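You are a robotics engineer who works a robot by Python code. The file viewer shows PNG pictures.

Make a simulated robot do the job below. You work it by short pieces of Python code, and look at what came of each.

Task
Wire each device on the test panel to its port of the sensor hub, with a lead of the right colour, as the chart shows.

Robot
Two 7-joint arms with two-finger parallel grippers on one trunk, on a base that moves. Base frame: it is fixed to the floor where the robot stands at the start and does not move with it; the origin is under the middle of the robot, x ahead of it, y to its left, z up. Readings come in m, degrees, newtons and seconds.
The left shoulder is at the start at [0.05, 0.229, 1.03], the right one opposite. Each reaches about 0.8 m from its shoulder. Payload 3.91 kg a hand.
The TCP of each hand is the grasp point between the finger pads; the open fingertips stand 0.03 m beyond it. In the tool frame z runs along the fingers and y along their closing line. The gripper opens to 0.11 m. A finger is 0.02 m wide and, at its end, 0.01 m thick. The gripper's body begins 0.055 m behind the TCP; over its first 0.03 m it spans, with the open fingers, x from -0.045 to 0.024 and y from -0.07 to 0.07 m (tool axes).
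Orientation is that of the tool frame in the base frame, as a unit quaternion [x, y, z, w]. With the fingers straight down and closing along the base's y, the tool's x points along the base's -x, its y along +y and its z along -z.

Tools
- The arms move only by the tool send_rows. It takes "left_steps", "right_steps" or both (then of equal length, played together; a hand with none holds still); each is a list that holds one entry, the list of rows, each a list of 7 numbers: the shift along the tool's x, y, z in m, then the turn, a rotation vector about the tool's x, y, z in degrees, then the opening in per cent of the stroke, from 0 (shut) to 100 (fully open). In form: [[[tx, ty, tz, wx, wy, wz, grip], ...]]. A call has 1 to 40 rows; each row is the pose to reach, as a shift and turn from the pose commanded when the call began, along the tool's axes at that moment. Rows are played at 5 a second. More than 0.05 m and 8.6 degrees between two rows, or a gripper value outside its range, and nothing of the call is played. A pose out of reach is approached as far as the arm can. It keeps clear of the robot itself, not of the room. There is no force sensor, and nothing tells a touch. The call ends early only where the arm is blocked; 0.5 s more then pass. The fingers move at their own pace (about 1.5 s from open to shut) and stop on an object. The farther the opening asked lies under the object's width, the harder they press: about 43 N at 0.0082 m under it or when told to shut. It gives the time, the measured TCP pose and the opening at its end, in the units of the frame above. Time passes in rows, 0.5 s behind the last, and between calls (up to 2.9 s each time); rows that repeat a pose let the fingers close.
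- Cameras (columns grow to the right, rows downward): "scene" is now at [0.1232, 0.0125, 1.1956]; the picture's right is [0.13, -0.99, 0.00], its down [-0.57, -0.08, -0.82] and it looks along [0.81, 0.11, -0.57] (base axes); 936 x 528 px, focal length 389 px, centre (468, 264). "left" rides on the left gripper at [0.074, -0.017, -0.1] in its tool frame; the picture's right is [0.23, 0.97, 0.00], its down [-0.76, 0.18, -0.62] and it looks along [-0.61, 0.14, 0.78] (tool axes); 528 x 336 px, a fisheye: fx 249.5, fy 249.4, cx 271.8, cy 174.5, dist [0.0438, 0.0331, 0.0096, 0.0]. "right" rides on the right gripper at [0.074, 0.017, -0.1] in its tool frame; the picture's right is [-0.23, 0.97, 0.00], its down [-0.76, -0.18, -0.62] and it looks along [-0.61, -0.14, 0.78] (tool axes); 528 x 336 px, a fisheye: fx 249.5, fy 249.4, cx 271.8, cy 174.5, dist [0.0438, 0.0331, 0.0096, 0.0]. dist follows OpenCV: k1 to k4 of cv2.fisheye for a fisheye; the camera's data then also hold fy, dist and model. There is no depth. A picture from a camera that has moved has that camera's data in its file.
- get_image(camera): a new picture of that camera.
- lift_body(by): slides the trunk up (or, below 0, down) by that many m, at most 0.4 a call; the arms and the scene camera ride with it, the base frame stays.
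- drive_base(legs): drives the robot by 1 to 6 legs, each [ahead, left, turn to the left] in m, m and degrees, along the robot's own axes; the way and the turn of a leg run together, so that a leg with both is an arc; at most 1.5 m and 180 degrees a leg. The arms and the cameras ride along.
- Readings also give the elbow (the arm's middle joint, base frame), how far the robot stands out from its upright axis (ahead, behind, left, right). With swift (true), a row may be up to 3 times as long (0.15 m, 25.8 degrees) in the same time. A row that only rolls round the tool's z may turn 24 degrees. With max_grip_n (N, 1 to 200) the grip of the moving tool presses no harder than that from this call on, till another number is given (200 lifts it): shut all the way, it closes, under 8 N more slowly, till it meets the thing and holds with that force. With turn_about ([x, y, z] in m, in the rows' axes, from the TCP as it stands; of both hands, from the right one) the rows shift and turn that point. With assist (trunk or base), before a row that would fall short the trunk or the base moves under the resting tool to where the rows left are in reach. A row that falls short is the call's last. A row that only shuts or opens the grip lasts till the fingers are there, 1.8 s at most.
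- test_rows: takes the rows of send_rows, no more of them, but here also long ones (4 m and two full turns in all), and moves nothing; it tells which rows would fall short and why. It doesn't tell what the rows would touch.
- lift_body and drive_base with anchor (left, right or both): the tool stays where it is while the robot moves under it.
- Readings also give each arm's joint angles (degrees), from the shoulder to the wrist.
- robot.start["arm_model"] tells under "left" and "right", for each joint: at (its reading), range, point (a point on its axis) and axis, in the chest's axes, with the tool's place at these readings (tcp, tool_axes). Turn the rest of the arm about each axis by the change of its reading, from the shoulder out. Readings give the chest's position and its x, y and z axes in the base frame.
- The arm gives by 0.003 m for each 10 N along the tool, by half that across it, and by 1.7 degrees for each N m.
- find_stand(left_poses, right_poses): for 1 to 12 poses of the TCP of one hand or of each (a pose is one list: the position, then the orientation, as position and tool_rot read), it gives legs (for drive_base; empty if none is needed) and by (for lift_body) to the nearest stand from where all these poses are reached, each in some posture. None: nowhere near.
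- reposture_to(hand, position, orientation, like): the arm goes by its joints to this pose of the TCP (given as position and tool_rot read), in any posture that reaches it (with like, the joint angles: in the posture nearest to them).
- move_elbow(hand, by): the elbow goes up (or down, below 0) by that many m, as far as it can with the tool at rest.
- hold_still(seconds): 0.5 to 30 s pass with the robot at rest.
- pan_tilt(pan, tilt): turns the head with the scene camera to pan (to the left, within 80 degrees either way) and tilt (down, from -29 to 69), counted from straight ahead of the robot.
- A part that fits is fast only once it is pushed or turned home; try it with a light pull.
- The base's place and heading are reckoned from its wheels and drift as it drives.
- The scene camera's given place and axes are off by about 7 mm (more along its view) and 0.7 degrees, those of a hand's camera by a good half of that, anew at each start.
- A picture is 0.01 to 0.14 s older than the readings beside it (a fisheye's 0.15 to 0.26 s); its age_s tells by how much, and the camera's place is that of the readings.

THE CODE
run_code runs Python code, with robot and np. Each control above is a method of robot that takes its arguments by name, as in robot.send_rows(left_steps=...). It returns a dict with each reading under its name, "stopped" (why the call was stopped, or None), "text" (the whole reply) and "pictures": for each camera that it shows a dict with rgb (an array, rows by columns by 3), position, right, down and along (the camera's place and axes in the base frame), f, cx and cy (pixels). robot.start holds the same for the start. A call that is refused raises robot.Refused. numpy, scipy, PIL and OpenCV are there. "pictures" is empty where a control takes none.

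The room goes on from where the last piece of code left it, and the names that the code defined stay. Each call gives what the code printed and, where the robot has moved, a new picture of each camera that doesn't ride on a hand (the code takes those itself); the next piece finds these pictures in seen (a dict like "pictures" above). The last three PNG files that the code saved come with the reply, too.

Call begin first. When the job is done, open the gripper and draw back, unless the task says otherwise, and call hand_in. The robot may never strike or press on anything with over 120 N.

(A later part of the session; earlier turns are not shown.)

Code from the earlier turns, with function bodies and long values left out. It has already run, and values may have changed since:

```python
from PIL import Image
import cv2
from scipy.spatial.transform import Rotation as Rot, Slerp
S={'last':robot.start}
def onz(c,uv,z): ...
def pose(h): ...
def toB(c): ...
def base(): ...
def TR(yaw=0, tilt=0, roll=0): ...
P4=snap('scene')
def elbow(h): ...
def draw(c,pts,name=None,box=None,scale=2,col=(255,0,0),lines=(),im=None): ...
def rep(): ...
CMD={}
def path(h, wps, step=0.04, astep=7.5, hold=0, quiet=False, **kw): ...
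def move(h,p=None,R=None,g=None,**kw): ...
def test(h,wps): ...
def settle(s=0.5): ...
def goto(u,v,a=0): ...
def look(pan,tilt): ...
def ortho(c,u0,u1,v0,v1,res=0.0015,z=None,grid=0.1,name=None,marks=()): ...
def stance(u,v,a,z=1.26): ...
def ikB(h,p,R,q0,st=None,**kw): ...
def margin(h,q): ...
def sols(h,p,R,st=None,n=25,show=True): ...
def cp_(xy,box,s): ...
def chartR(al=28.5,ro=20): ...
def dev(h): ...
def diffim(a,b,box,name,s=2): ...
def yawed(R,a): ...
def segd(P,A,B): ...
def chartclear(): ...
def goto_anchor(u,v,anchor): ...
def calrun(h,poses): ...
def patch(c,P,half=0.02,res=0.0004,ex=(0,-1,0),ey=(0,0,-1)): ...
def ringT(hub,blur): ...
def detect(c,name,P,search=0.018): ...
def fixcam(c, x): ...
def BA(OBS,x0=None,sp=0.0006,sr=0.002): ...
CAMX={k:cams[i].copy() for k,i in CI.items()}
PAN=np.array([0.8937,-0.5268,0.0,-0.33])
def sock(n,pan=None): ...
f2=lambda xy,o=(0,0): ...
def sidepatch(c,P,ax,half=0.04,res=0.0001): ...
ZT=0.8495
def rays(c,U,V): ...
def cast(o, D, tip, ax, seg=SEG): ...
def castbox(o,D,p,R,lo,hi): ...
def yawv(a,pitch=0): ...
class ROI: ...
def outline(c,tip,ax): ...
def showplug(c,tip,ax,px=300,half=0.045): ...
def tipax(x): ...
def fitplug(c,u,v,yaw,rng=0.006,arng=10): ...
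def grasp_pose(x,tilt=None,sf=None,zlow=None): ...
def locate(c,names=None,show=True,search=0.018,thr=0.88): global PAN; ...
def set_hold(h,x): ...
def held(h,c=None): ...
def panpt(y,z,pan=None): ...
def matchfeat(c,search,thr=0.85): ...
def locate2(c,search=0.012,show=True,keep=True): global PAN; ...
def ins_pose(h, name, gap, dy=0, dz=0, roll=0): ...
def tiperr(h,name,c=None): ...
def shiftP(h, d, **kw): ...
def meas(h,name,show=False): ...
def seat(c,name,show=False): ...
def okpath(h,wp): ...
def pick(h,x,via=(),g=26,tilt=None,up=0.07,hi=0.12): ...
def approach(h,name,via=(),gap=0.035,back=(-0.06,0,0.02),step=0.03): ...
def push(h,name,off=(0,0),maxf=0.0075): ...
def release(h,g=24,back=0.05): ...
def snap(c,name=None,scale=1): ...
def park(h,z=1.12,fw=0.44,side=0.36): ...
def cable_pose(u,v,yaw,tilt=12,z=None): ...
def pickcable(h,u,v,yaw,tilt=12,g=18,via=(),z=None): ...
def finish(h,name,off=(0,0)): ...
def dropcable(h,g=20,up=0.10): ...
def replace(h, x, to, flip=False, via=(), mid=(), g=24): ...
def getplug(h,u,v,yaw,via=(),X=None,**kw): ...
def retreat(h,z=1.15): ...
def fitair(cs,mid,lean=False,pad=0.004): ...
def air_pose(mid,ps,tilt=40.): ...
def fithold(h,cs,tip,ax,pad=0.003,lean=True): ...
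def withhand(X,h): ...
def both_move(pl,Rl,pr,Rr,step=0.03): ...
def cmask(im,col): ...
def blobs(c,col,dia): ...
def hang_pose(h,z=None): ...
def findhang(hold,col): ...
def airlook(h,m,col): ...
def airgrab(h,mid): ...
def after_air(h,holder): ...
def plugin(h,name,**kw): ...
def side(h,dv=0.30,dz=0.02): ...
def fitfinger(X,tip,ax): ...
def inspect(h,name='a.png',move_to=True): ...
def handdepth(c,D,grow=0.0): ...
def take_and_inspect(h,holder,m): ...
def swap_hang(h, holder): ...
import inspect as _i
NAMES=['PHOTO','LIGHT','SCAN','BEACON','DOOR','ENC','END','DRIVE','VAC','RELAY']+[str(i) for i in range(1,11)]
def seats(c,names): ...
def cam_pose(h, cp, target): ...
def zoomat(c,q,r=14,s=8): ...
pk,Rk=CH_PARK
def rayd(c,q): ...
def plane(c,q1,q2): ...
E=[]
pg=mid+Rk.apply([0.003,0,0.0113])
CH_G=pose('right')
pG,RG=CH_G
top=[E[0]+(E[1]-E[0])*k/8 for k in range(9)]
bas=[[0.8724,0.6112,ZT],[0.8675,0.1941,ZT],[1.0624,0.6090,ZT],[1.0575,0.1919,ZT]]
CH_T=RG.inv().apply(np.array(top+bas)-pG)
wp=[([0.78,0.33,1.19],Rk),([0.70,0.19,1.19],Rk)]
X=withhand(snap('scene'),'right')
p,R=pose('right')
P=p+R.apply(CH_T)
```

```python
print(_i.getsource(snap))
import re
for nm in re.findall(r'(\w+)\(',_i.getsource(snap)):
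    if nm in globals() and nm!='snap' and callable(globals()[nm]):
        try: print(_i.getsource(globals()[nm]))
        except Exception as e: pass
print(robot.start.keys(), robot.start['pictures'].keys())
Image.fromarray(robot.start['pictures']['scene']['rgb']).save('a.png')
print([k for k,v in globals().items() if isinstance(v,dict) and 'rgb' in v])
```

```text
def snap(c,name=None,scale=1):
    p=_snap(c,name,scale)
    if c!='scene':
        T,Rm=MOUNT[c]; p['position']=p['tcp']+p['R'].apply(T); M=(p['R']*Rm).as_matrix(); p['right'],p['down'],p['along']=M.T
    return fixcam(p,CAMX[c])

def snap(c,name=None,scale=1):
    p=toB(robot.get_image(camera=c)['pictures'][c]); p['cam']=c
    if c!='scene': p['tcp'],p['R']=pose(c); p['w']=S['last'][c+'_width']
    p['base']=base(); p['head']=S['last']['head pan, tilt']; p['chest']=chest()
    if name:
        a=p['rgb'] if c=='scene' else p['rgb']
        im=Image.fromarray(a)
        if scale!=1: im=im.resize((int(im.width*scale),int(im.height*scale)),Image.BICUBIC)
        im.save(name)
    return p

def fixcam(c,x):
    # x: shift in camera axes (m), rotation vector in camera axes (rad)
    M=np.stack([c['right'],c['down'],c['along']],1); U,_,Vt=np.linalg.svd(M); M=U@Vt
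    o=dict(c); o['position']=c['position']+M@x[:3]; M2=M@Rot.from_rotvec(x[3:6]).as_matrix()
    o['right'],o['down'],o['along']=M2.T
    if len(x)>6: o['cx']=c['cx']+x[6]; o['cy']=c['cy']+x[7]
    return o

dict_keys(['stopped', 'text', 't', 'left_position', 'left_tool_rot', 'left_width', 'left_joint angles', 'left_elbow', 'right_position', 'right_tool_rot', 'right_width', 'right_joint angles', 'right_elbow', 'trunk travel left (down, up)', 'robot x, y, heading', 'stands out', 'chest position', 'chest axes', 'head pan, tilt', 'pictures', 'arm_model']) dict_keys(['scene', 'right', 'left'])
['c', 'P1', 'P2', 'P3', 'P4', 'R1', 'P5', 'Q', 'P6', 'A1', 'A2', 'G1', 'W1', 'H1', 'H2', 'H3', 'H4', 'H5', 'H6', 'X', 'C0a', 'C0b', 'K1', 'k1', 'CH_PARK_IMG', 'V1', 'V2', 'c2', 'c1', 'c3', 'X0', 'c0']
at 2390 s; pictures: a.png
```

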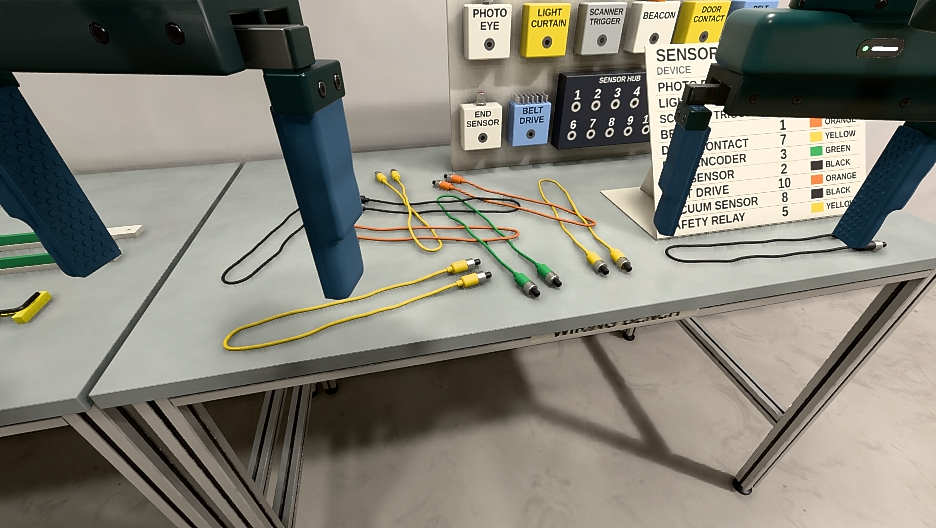

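```python
s0=toB(robot.start['pictures']['scene']); s0['cam']='scene'; s0=fixcam(s0,CAMX['scene'])
keepPAN=PAN.copy()
qs=[(658.5,238),(601,192.5),(645,45)]
Image.fromarray(np.hstack([zoomat(s0,q) for q in qs])).save('a.png')
print('BL',onz(s0,np.array(qs[0]),ZT+0.002),'rear L',onz(s0,np.array(qs[1]),ZT+0.002),'TL',onz(s0,np.array(qs[2]),1.113))
try:
    p0=locate2(s0,keep=False); print('panel at start',p0)
except Exception as e: print(e)
print(PAN)
draw(s0,[sock(n,p0) for n in NAMES],'b.png',scale=1.0)
```

```text
BL [ 0.5936 -0.4464  0.8515] rear L [ 0.7733 -0.4378  0.8515] TL [ 0.751  -0.4472  1.113 ]
panel [ 0.9144 -0.5608 -0.0001  0.2006] (7, 7, 0.03)
panel at start [ 0.9144 -0.5608 -0.0001  0.2006]
[ 0.8897 -0.5385  0.0002 -0.4077]
at 2390 s; pictures: a.png, b.png
```

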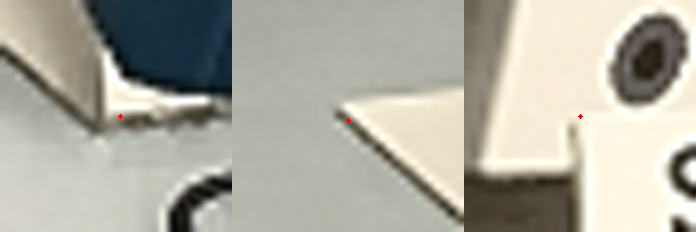

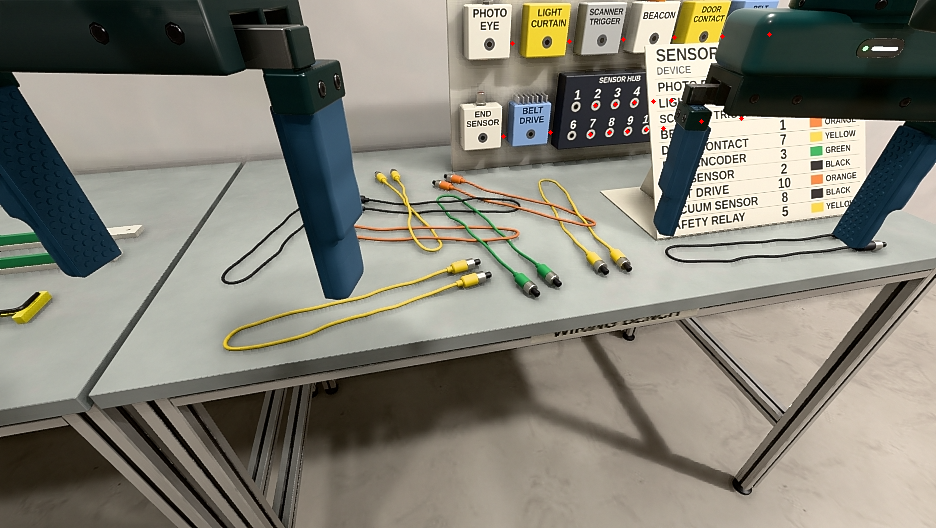

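```python
PAN=np.array([0.914,-0.516,0,0.2]); p0=locate2(s0,keep=False); PAN=keepPAN.copy()
draw(s0,[sock(n,p0) for n in NAMES],'b.png',scale=1.0)
def topan(P,pan): return Rot.from_euler('z',-pan[3],degrees=True).apply(np.array(P)-[pan[0],pan[1],0])
def frompan(P,pan): return Rot.from_euler('z',pan[3],degrees=True).apply(np.array(P))+[pan[0],pan[1],0]
BL=onz(s0,np.array([656,238.2]),ZT+0.003); RL=onz(s0,np.array([599.8,191.0]),ZT+0.003)
a=onz(s0,np.array([644.5,45.]),1.113)
print(topan(BL,p0),topan(RL,p0),topan(a,p0),np.linalg.norm(BL-RL))
print('pick TCP',topan([0.728,-0.667,1.11],p0))
# other early pictures
for nm in ['P1','P2','P3','P4','P5','P6','A1','A2','G1','W1','C0a','C0b','K1']:
    v=globals()[nm]; print(nm,v.get('cam'),np.round(v['position'],2),np.round(v['along'],2),v.get('base'))
```

```text
panel [ 0.9145 -0.5159 -0.0001  0.1388] (95, 95, 0.06)
[-0.3217  0.0758  0.8525] [-0.1359  0.0787  0.8525] [-0.1631  0.0698  1.113 ] 0.18582319832010794
pick TCP [-0.1868 -0.1506  1.11  ]
P1 None [ 0.13 -0.01  1.22] [ 0.94 -0.08 -0.34] None
P2 None [ 0.12 -0.01  1.43] [ 0.82 -0.07 -0.57] None
P3 None [0.18 0.05 1.44] [ 0.81 -0.26 -0.53] None
P4 scene [ 0.2  -0.45  1.44] [ 0.85  0.   -0.53] [ 0.0757 -0.4521  0.5   ]
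P5 scene [ 0.14 -1.34  1.43] [ 0.75  0.43 -0.5 ] [ 0.0265 -1.3939 -0.1   ]
P6 scene [ 0.41 -1.43  1.43] [ 0.36  0.79 -0.5 ] [ 0.3595 -1.5512 70.6   ]
A1 right [ 0.97 -0.98  1.35] [ 0.23  0.93 -0.29] [ 0.4525 -1.3581 70.6   ]
A2 right [ 0.97 -0.96  1.39] [ 0.17  0.78 -0.61] [ 0.4525 -1.3581 70.6   ]
G1 scene [ 0.48 -1.49  1.48] [ 0.25  0.96 -0.09] [ 0.4539 -1.6139 90.4   ]
W1 scene [ 0.74 -1.33  1.42] [ 0.13  0.75 -0.64] [ 0.7277 -1.4485 90.3   ]
C0a scene [ 0.25 -0.6   1.43] [ 0.85 -0.01 -0.53] [ 0.1222 -0.6016 -0.6   ]
C0b scene [ 0.25 -0.61  1.43] [ 0.84 -0.08 -0.53] [ 0.1326 -0.6127 24.5   ]
K1 right [ 0.77 -0.8   1.22] [-0.09  0.88 -0.47] [ 0.1326 -0.6127 24.5   ]
at 2390 s; pictures: b.png
```

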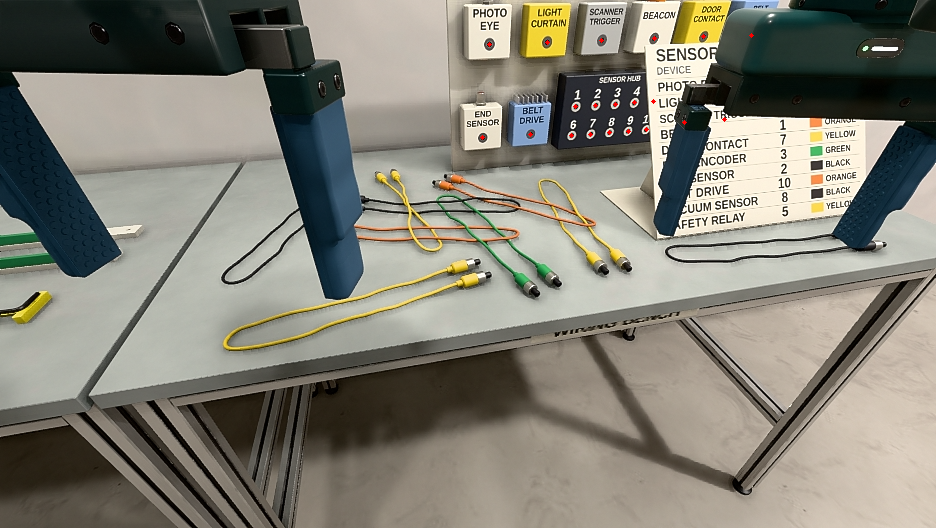

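```python
ca=fixcam(P4,CAMX['scene'])
best=None
for g in [(0.91,-0.52),(0.90,-0.525)]:
    PAN=np.array([g[0],g[1],0,0.0]); pa=locate2(ca,keep=False)
PAN=keepPAN.copy()
W=0.417
corn=[[-0.322,0.076,ZT+0.003],[-0.322,0.076-W,ZT+0.003],[-0.136,0.076,ZT+0.003],[-0.177,0.076,1.113],[-0.177,0.076-W,1.113]]
im=np.array(draw(ca,[frompan(q,pa) for q in corn]+[sock(n,pa) for n in NAMES],None,scale=2.0))
Image.fromarray(im[200:900,500:1700]).save('a.png')
```

```text
panel [ 0.914  -0.5096  0.0002  0.4282] (85, 85, 0.08)
panel [ 0.9141 -0.5096  0.0001  0.4311] (64, 64, 0.1)
at 2390 s; pictures: a.png
```

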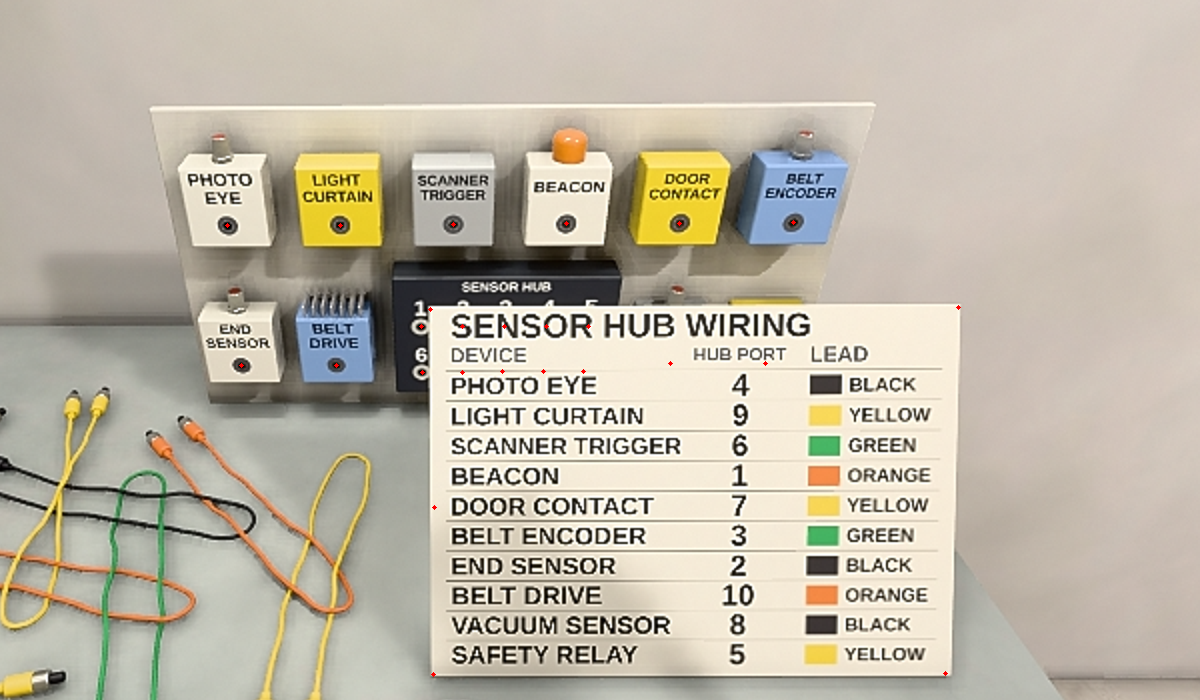

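```python
RC=yawed(Rk,180)
print(S['last']['stands out'])
wp=[([0.56,0.19,1.19],RC)]
print(okpath('right',wp)); path('right',wp,step=0.015,hold=1); print(chartclear())
goto(0.0,-0.15,26); print(base(),pose('right')[0],S['last']['right_width'])
goto(0.0,-0.61,26); print(base(),pose('right')[0],S['last']['right_width'],chartclear())
X=withhand(look(-20,35),'right'); p,R=pose('right'); P=p+R.apply(CH_T); print(P[-4:])
print(locate2(X,search=0.02))
draw(X,list(P[[0,8,9,10,11,12]])+[sock(n) for n in NAMES],'a.png',scale=1.3)
```

```text
[0.575, 0.295, 0.6, 0.539]
True
(np.float64(0.13), np.float64(0.194))
[-0.003  -0.1459 25.7   ] [ 0.5304 -0.2148  1.1915] 0.0025
[ 0.0048 -0.6078 25.8   ] [ 0.5355 -0.671   1.1907] 0.0025 (np.float64(0.13), np.float64(0.195))
[[ 0.5856 -0.8853  0.9386]
 [ 0.5912 -0.4682  0.9375]
 [ 0.3956 -0.8828  0.937 ]
 [ 0.4012 -0.4657  0.9359]]
panel [ 0.8946 -0.5333  0.0002 -0.5318] (50, 50, 0.08)
[ 0.8946 -0.5333  0.0002 -0.5318]
at 2402 s; pictures: scene, a.png
```

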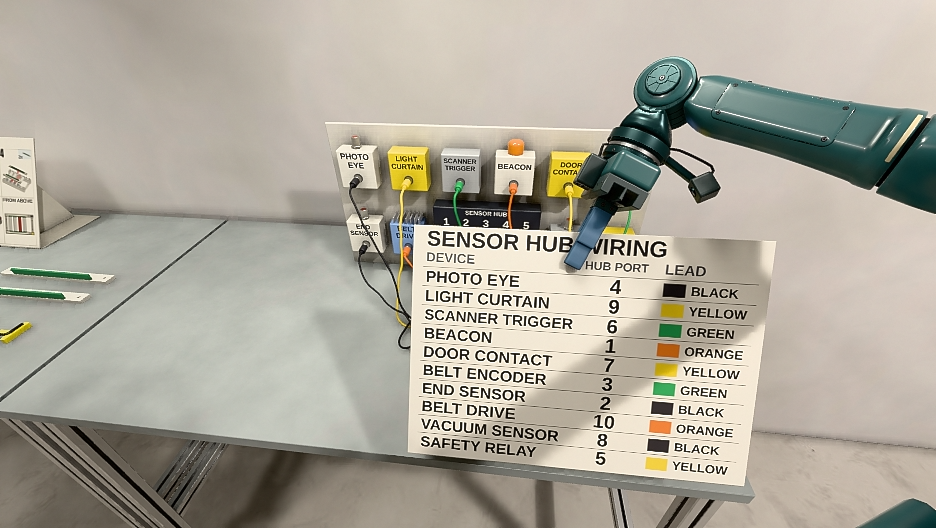

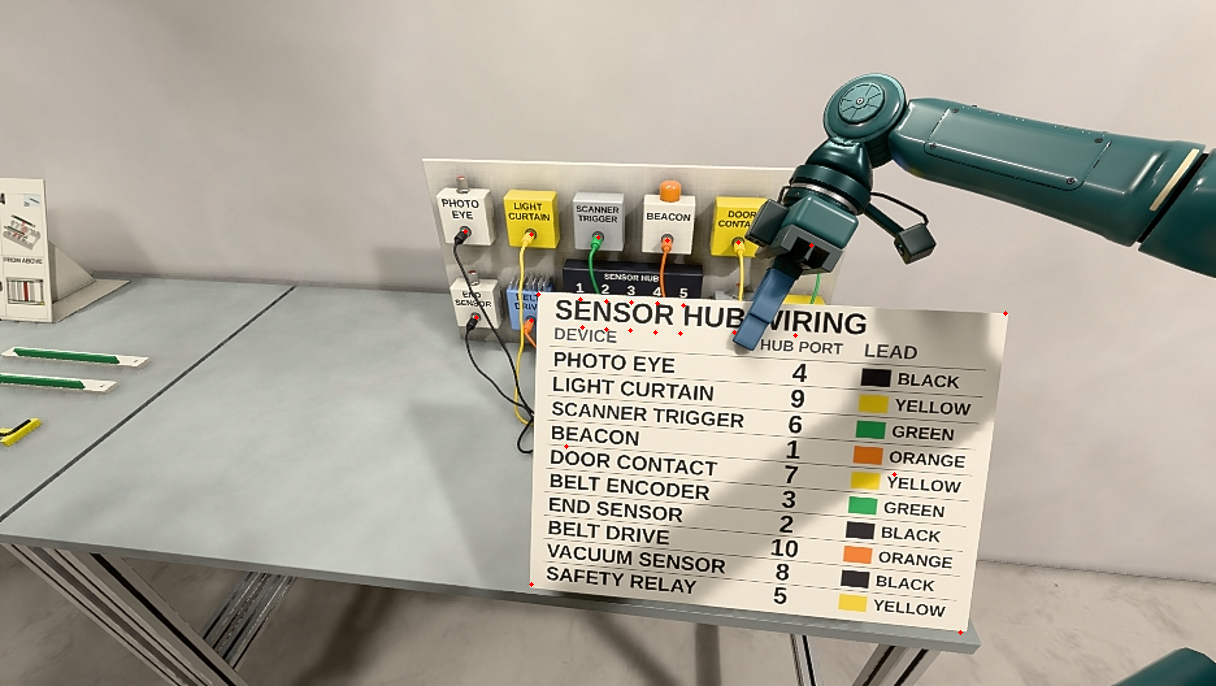

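```python
for cp,t in [([0.60,-0.20,1.10],[0.70,-0.65,0.98]),([0.56,-0.20,1.12],[0.70,-0.62,0.98])]:
    pL,RL_=cam_pose('left',np.array(cp),t); print(pL,pL+RL_.apply([0,0,0.03]),test('left',[(pL+[-0.05,0.05,0.08],RL_),(pL,RL_)])[:150])
print(pose('left')[0])
Tg=frompan([-0.182-0.012,-0.1305,1.103],PAN); print(Tg)
print(test('right',[([0.515,Tg[1],1.19],RC),([0.515,Tg[1],1.103],RC),(Tg,RC)])[:400])
```

```text
[ 0.6262 -0.3178  1.0654] [ 0.6302 -0.3354  1.0414] left hand would fall short: row 5, 6 (row 5: the arm is stretched; short by 0.025 m and 7.0 degrees; no clear posture reaches the last pose from here;
[ 0.5976 -0.3127  1.0793] [ 0.603  -0.3285  1.0543] left hand would fall short: row 6 (row 6: joint 4 at its end (1 is at the shoulder); short by 0.076 m and 0.0 degrees; no clear posture reaches the la
[ 0.2441 -0.0861  1.2451]
[ 0.6994 -0.662   1.103 ]
right hand would fall short: row 4 (row 4: the arm is stretched; short by 0.025 m and 0.0 degrees; no clear posture reaches the last pose from here; it does with the base 0.1 m ahead and 0.0 to the left; it does with the tool turned by [3.0, -28.0, -11.0] degrees about the base axes; with assist the robot looks for a place from which the rows are in reach)
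at 2402 s; pictures: scene
```

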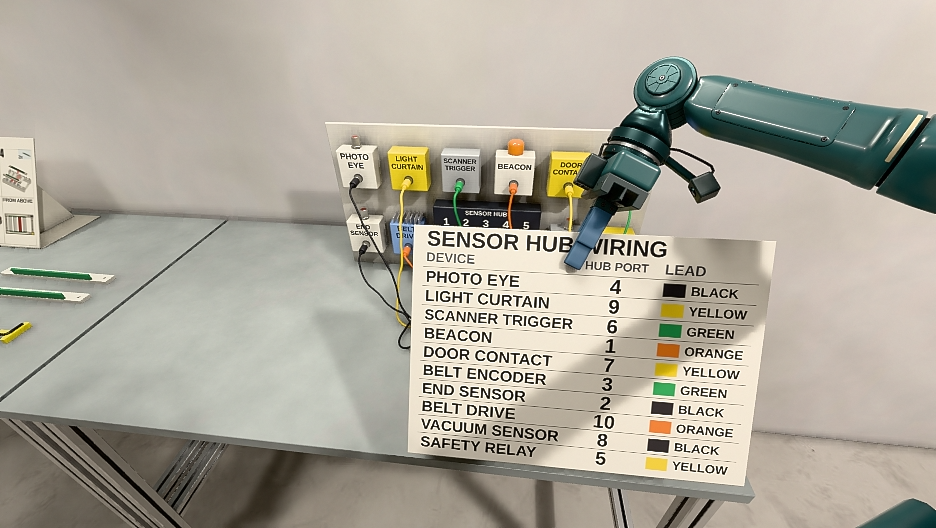

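```python
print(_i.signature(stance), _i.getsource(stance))
q_now=np.array(S['last']['right_joint angles']); print(np.round(q_now))
cz=S['last']['chest position'][2]
for bu,bv,ba in [(0.06,-0.61,26),(0.08,-0.61,26),(0.08,-0.58,15),(0.10,-0.56,15),(0.10,-0.52,5),(0.07,-0.52,10)]:
    st=stance(bu,bv,ba,cz); out=[]
    for pp in ([0.515,Tg[1],1.19],[0.515,Tg[1],1.103],Tg):
        q,ok=ikB('right',np.array(pp),RC,q_now,st); out.append((ok,round(margin('right',q)),np.round(q).astype(int).tolist()))
    pL,RL_=cam_pose('left',np.array([0.58,-0.22,1.13]),[0.70,-0.65,1.0])
    o=sols('left',pL,RL_,st,n=8,show=False)
    print((bu,bv,ba),out,'left',[round(x[0]) for x in o[:1]])
```

```text
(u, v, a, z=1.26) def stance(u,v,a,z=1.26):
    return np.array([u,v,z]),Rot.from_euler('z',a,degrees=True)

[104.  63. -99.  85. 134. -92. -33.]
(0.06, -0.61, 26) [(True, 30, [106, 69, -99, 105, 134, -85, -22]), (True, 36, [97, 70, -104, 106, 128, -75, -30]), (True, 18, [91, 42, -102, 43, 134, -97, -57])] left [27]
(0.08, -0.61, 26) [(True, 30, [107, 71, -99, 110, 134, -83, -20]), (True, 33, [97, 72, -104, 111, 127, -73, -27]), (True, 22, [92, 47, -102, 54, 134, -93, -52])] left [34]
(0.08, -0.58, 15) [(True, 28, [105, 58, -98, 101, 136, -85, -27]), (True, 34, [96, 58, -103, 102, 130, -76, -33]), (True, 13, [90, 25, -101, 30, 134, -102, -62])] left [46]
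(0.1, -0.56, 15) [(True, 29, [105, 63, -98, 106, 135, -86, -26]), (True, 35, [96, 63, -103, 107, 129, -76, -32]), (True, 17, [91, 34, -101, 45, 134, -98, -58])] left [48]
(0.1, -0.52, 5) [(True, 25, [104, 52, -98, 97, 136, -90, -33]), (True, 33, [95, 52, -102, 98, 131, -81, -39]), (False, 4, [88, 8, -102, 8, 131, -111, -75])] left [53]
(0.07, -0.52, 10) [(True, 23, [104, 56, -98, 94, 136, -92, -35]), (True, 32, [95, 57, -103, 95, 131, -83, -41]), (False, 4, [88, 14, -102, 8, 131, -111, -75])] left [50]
at 2402 s; pictures: none, as the robot has not moved
```

```python
goto_anchor(0.068,-0.61,'right'); print(base(),pose('right')[0],chartclear())
pL,RL_=cam_pose('left',np.array([0.58,-0.22,1.13]),[0.68,-0.65,1.02]); print(pL,pL+RL_.apply([0,0,0.03]))
wp=[([0.48,-0.22,1.22],TR(-20,35)),(pL+[0,0.02,0.05],RL_),(pL,RL_)]
if okpath('left',wp):
    path('left',wp,step=0.03,hold=2); settle()
c=snap('left'); Image.fromarray(cv2.resize(c['rgb'][::-1,::-1],None,fx=2.2,fy=2.2,interpolation=cv2.INTER_CUBIC)).save('a.png')
```

```text
[ 0.0713 -0.6069 26.    ] [ 0.5339 -0.6709  1.1908] (np.float64(0.123), np.float64(0.182))
[ 0.6075 -0.3379  1.0967] [ 0.6117 -0.3556  1.0729]
at 2409 s; pictures: scene, a.png
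```

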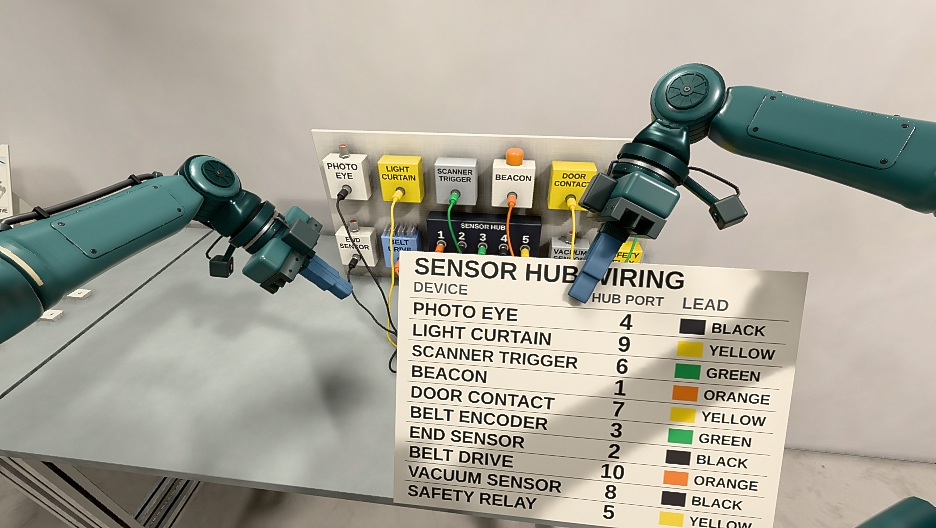

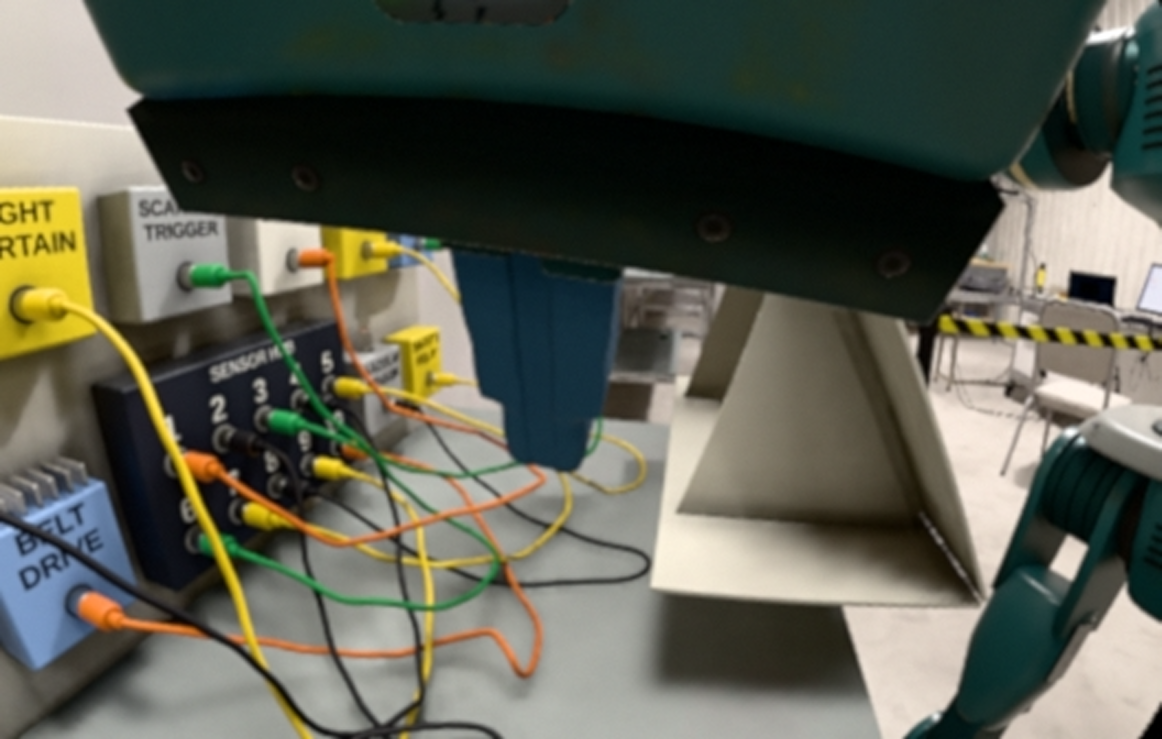

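```python
def lview(name=None,sc=2.2):
    c=snap('left'); im=cv2.resize(c['rgb'][::-1,::-1],None,fx=sc,fy=sc,interpolation=cv2.INTER_CUBIC)
    if name: Image.fromarray(im).save(name)
    return c,im
X=withhand(snap('scene'),'right'); print(locate2(X))
Tg=frompan([-0.182-0.010,-0.1305,1.103],PAN); print(Tg)
RC2=yawed(RC,PAN[3]+0.4)
path('right',[([0.517,Tg[1],1.17],RC2),([0.517,Tg[1],1.118],RC2)],step=0.01,hold=2); settle(); print(dev('right'))
c,im=lview('a.png')
p,R=pose('right'); P=p+R.apply(CH_T); print(P[-4:])
Image.fromarray(np.array(draw(c,list(P[-4:])+[[q[0],q[1],ZT] for q in P[-4:]],None,scale=2.2))[::-1,::-1]).save('a.png')
```

```text
panel [ 0.8944 -0.5336  0.0001 -0.5414] (59, 59, 0.07)
[ 0.8944 -0.5336  0.0001 -0.5414]
[ 0.7012 -0.6622  1.103 ]
(array([-0.3, -1.6,  0.8]), array([-0.06, -0.06,  0.24]), 0.0025)
[[ 0.5675 -0.8778  0.8666]
 [ 0.5711 -0.4606  0.8656]
 [ 0.3775 -0.8761  0.8651]
 [ 0.3811 -0.459   0.8642]]
at 2412 s; pictures: scene, a.png
```

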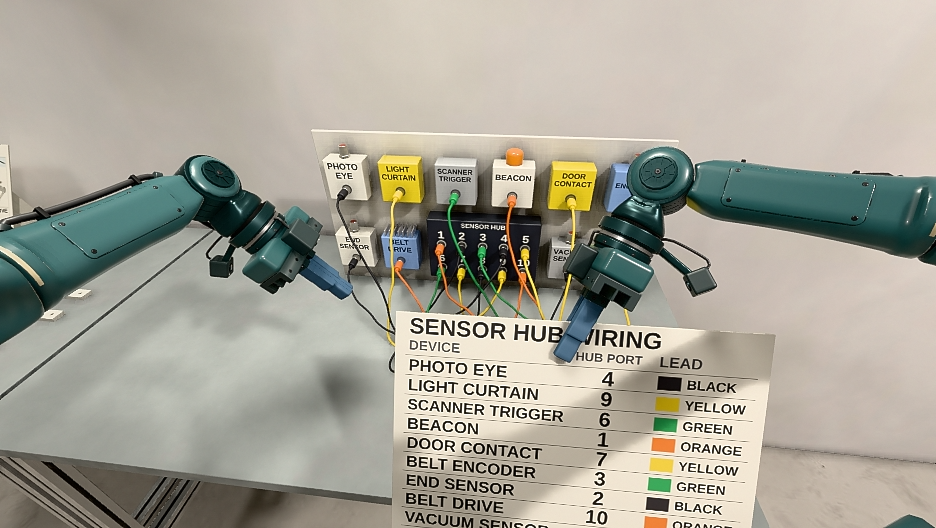

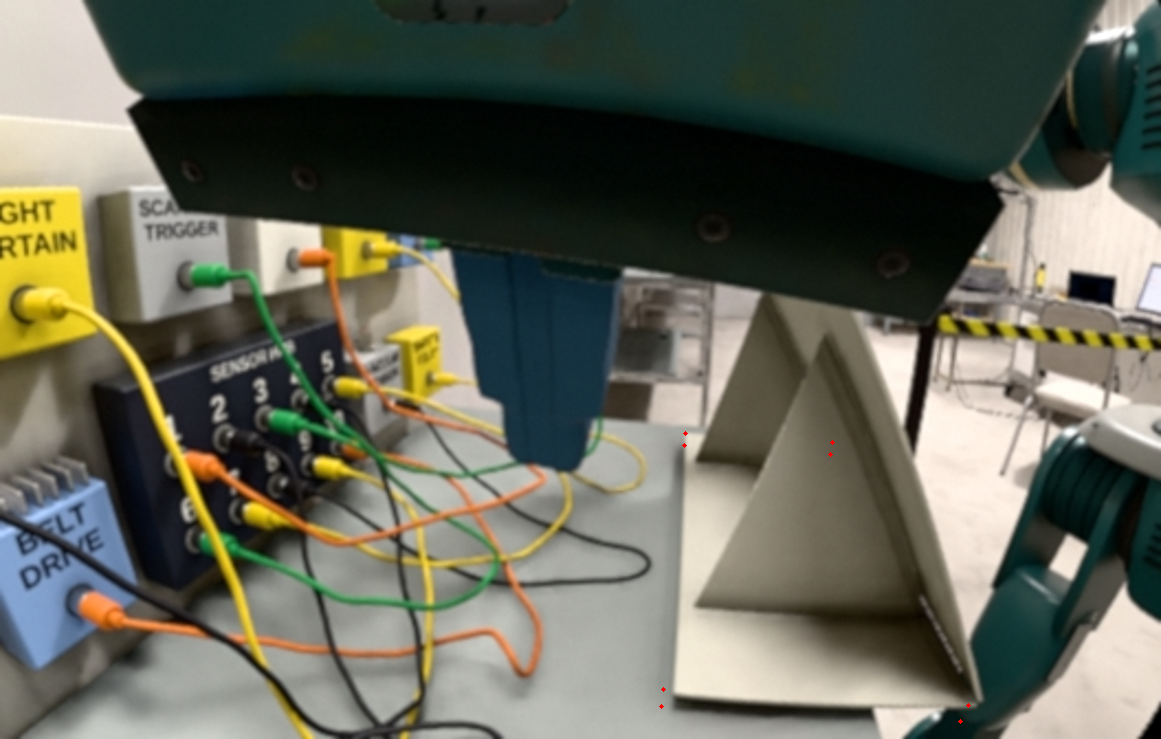

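```python
for z in (1.110,1.106,1.1035,1.1015):
    move('right',[0.517,Tg[1],z],RC2,step=0.003,hold=2); settle(1); print(z,dev('right'))
ims=[lview(sc=1.1)[1]]
for u in (0.55,0.58):
    move('right',[u,Tg[1],1.102],RC2,step=0.004,hold=2); settle(1); print(u,dev('right')); ims.append(lview(sc=1.1)[1])
c,im=lview('a.png')
Image.fromarray(np.hstack(ims[:2])).save('b.png')
```

```text
1.11 (array([ 0.8, -1.4,  0.1]), array([-0.06, -0.06,  0.24]), 0.0025)
1.106 (array([ 0.2, -2.9,  1.2]), array([-0.06, -0.06,  0.24]), 0.0025)
1.1035 (array([ 0.3, -2.2, -0.8]), array([-0.06, -0.06,  0.24]), 0.0025)
1.1015 (array([ 0.9, -2.2,  0.9]), array([-0.04,  0.18,  0.38]), 0.0025)
0.55 (array([-0.2, -1.3,  0.9]), array([0.03, 0.48, 0.44]), 0.0025)
0.58 (array([-0.2, -0.4,  0.8]), array([-0.04,  0.18,  0.38]), 0.0025)
at 2426 s; pictures: scene, a.png, b.png
```

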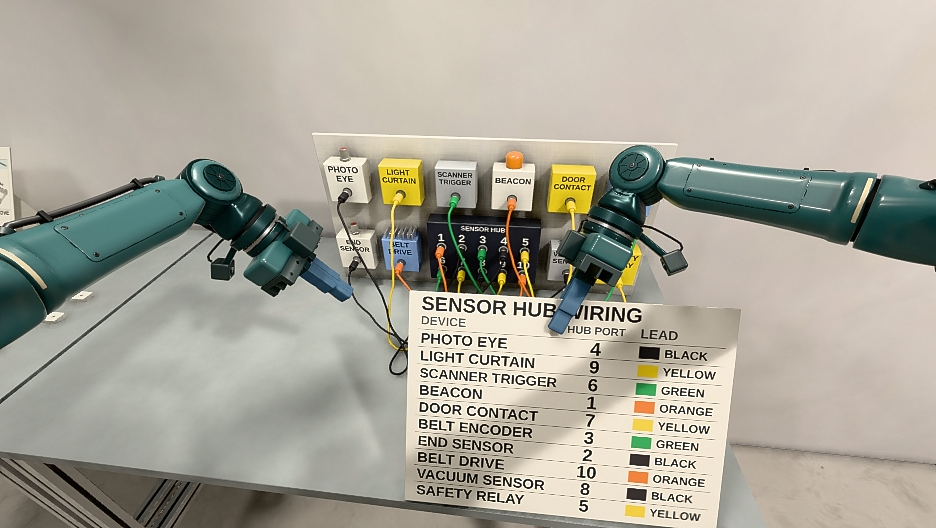

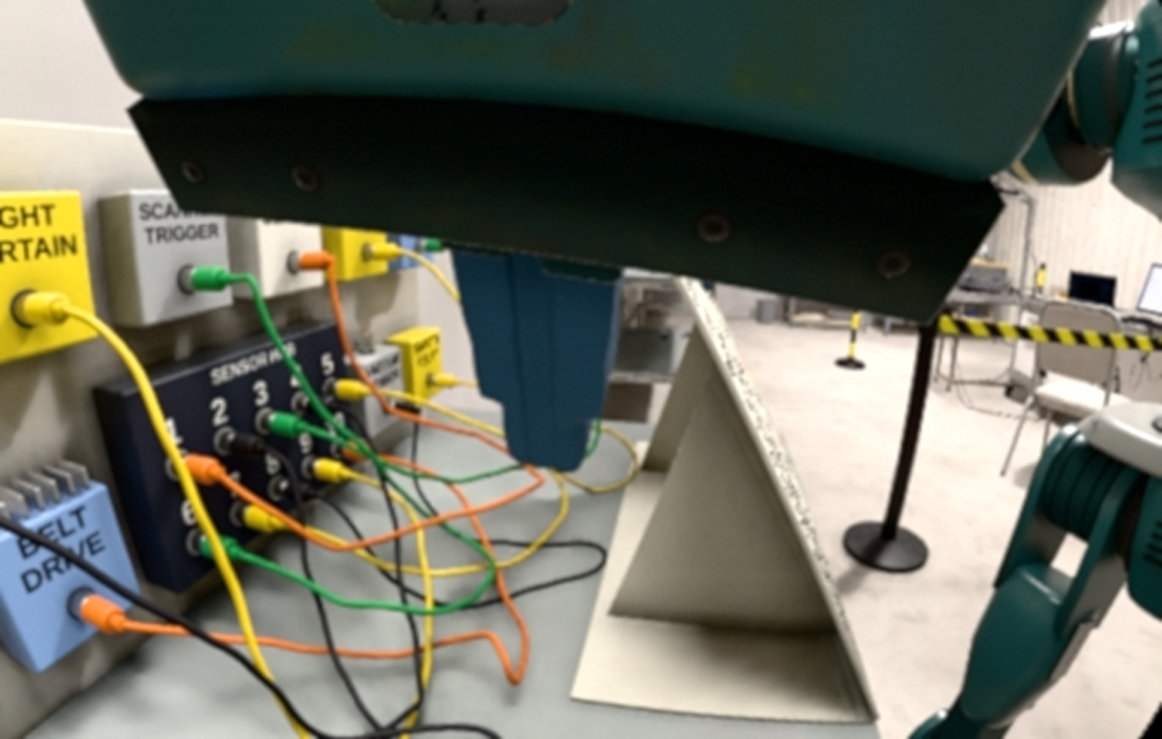

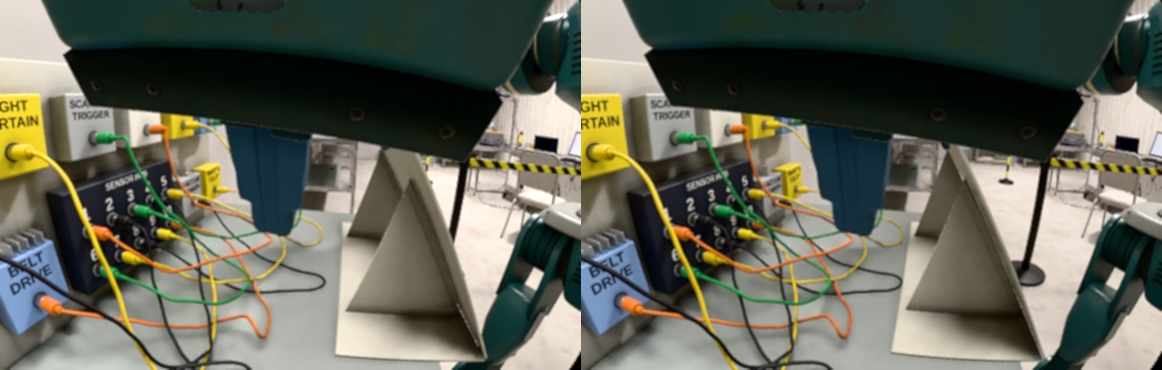

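```python
ims=[]
for u in (0.61,0.64):
    move('right',[u,Tg[1],1.102],RC2,step=0.003,hold=2); settle(1); print(u,dev('right')); ims.append(lview(sc=1.1)[1])
c,im=lview('a.png')
```

```text
0.61 (array([-0.2, -1. ,  0.6]), array([0.14, 0.29, 0.36]), 0.0025)
0.64 (array([ 0.9, -1.4,  1.1]), array([0.04, 0.19, 0.1 ]), 0.0025)
at 2434 s; pictures: scene, a.png
```

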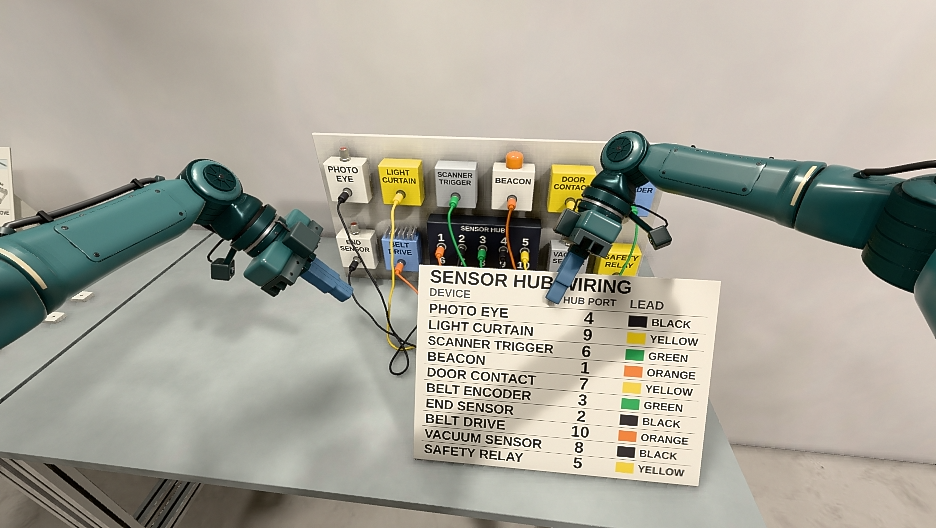

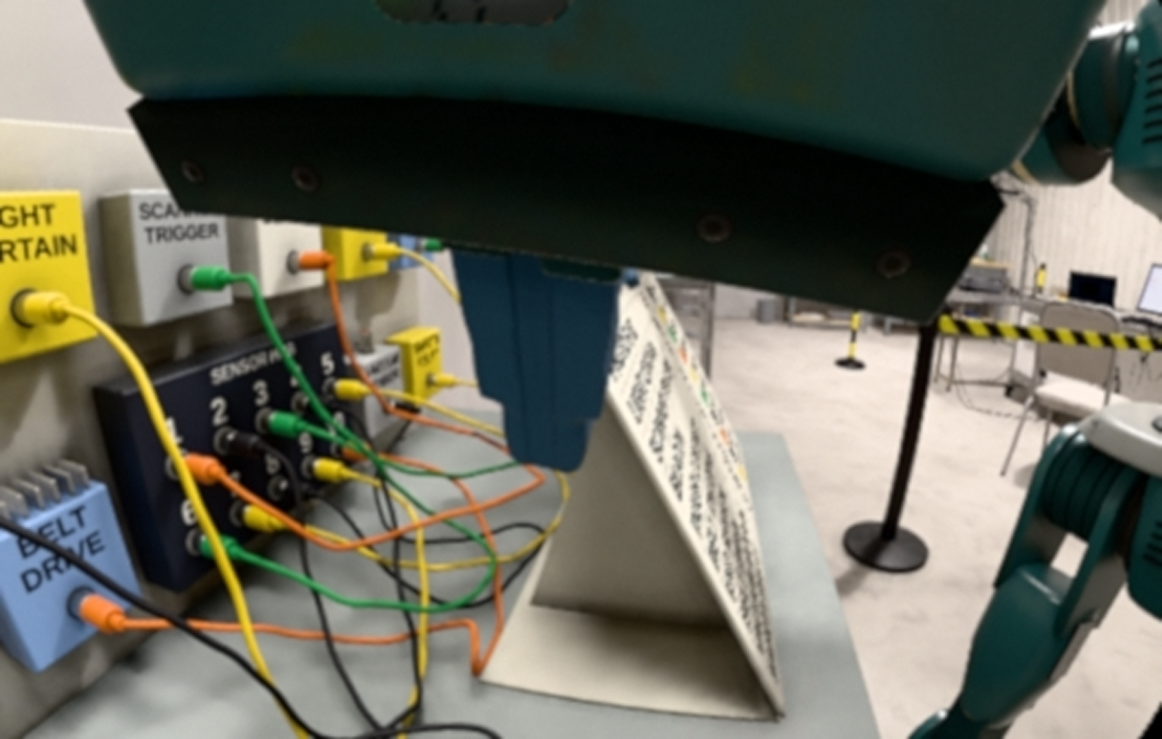

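```python
for cp,t in [([0.66,-0.24,1.14],[0.74,-0.65,1.06]),([0.63,-0.24,1.14],[0.74,-0.65,1.06]),([0.60,-0.24,1.14],[0.74,-0.65,1.06])]:
    pL,RL_=cam_pose('left',np.array(cp),t)
    if 'every row' in test('left',[(pL,RL_)]):
        print(pL,pL+RL_.apply([0,0,0.03])); move('left',pL,RL_,step=0.02,hold=2); settle(); break
ims=[]
for u in (0.67,0.70):
    if not okpath('right',[([u,Tg[1],1.102],RC2)]): break
    move('right',[u,Tg[1],1.102],RC2,step=0.003,hold=2); settle(1); print(u,dev('right')); ims.append(lview(sc=1.6)[1])
Image.fromarray(ims[0]).save('b.png')
c,im=lview('a.png')
```

```text
[ 0.6397 -0.3563  1.1142] [ 0.6462 -0.3749  1.0916]
0.67 (array([-0.3, -1.5,  0.7]), array([0.13, 0.28, 0.02]), 0.0025)
0.7 (array([-0.4, -1.2,  1. ]), array([-0.04,  0.33,  0.32]), 0.0025)
at 2444 s; pictures: scene, b.png, a.png
```

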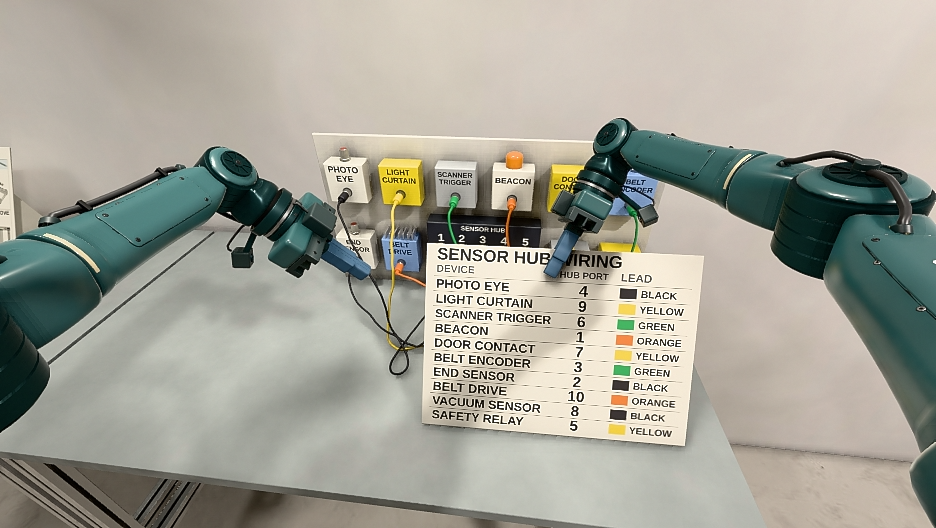

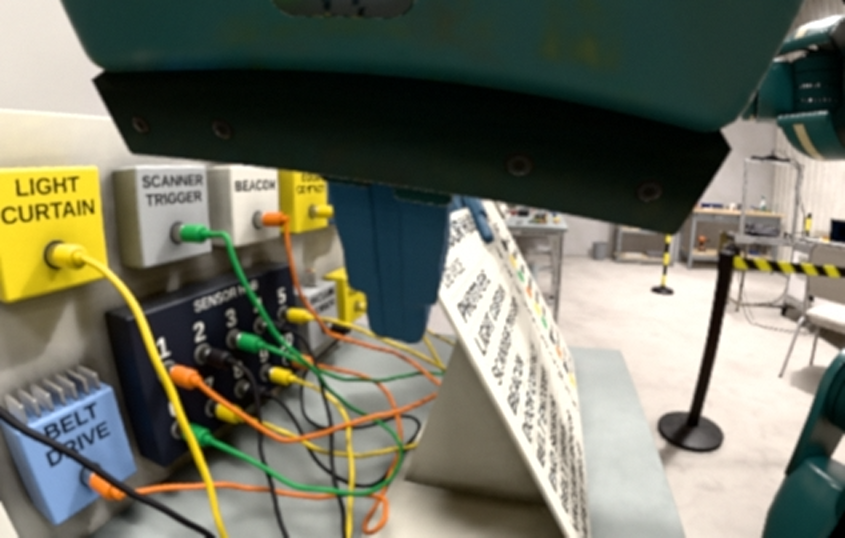

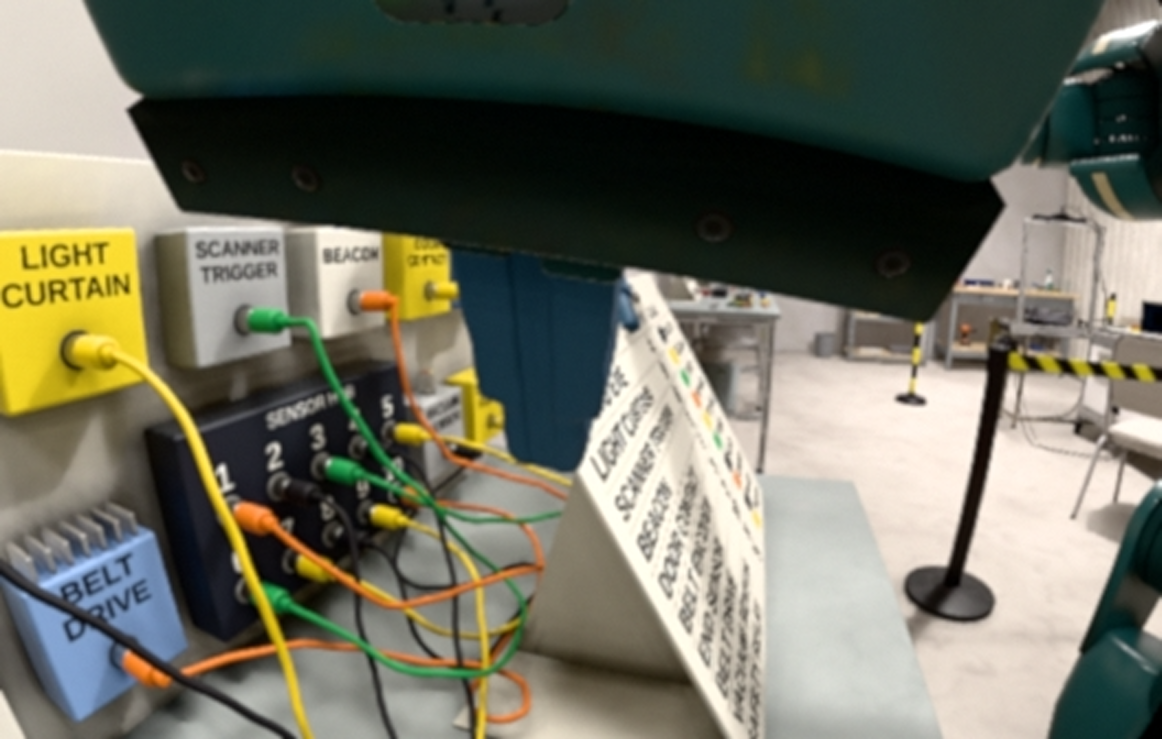

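```python
move('right',[0.70,Tg[1],1.1028],RC2,hold=2)
move('right',g=12,hold=3); move('right',g=35,hold=2); settle(1)
p=CMD['right'][0]; zt2=RC2.apply([0,0,1]); print(zt2)
wp=[(p-0.05*zt2,RC2),(p-0.05*zt2+[-0.01,0,0.05],RC2)]
print(test('right',wp)[:300])
```

```text
[-0.4485  0.4206 -0.7886]
every row is in reach
at 2448 s; pictures: scene
```

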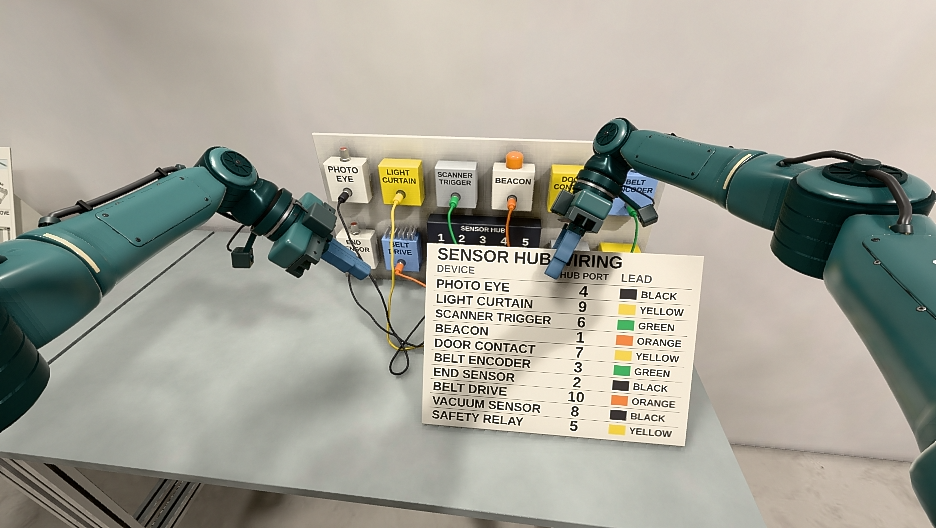

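```python
path('right',wp,step=0.012,hold=1)
p=CMD['right'][0]
wp2=[(p+[-0.06,-0.02,0.06],RC2),(np.array([0.60,-0.80,1.28]),TR(50,10))]
print(test('right',wp2+[park('right',1.28)])[:300])
path('left',[(pL+[-0.06,0.05,0.08],RL_),park('left',1.25)],step=0.03)
if okpath('right',wp2[:1]): path('right',wp2[:1],step=0.02,hold=2)
settle(); X=withhand(snap('scene'),'right'); pa=locate2(X)
im=np.array(draw(X,[frompan(q,pa) for q in corn],None,scale=2.0)); Image.fromarray(im[200:1000,600:1600]).save('a.png')
print(pose('right')[0],np.round(S['last']['right_joint angles']))
```

```text
every row is in reach
panel [ 0.8944 -0.5336  0.0002 -0.5598] (71, 71, 0.06)
[ 0.6523 -0.7043  1.2536] [ 108.   55.  -98.   63.  135. -107.  -40.]
at 2457 s; pictures: scene, a.png
```

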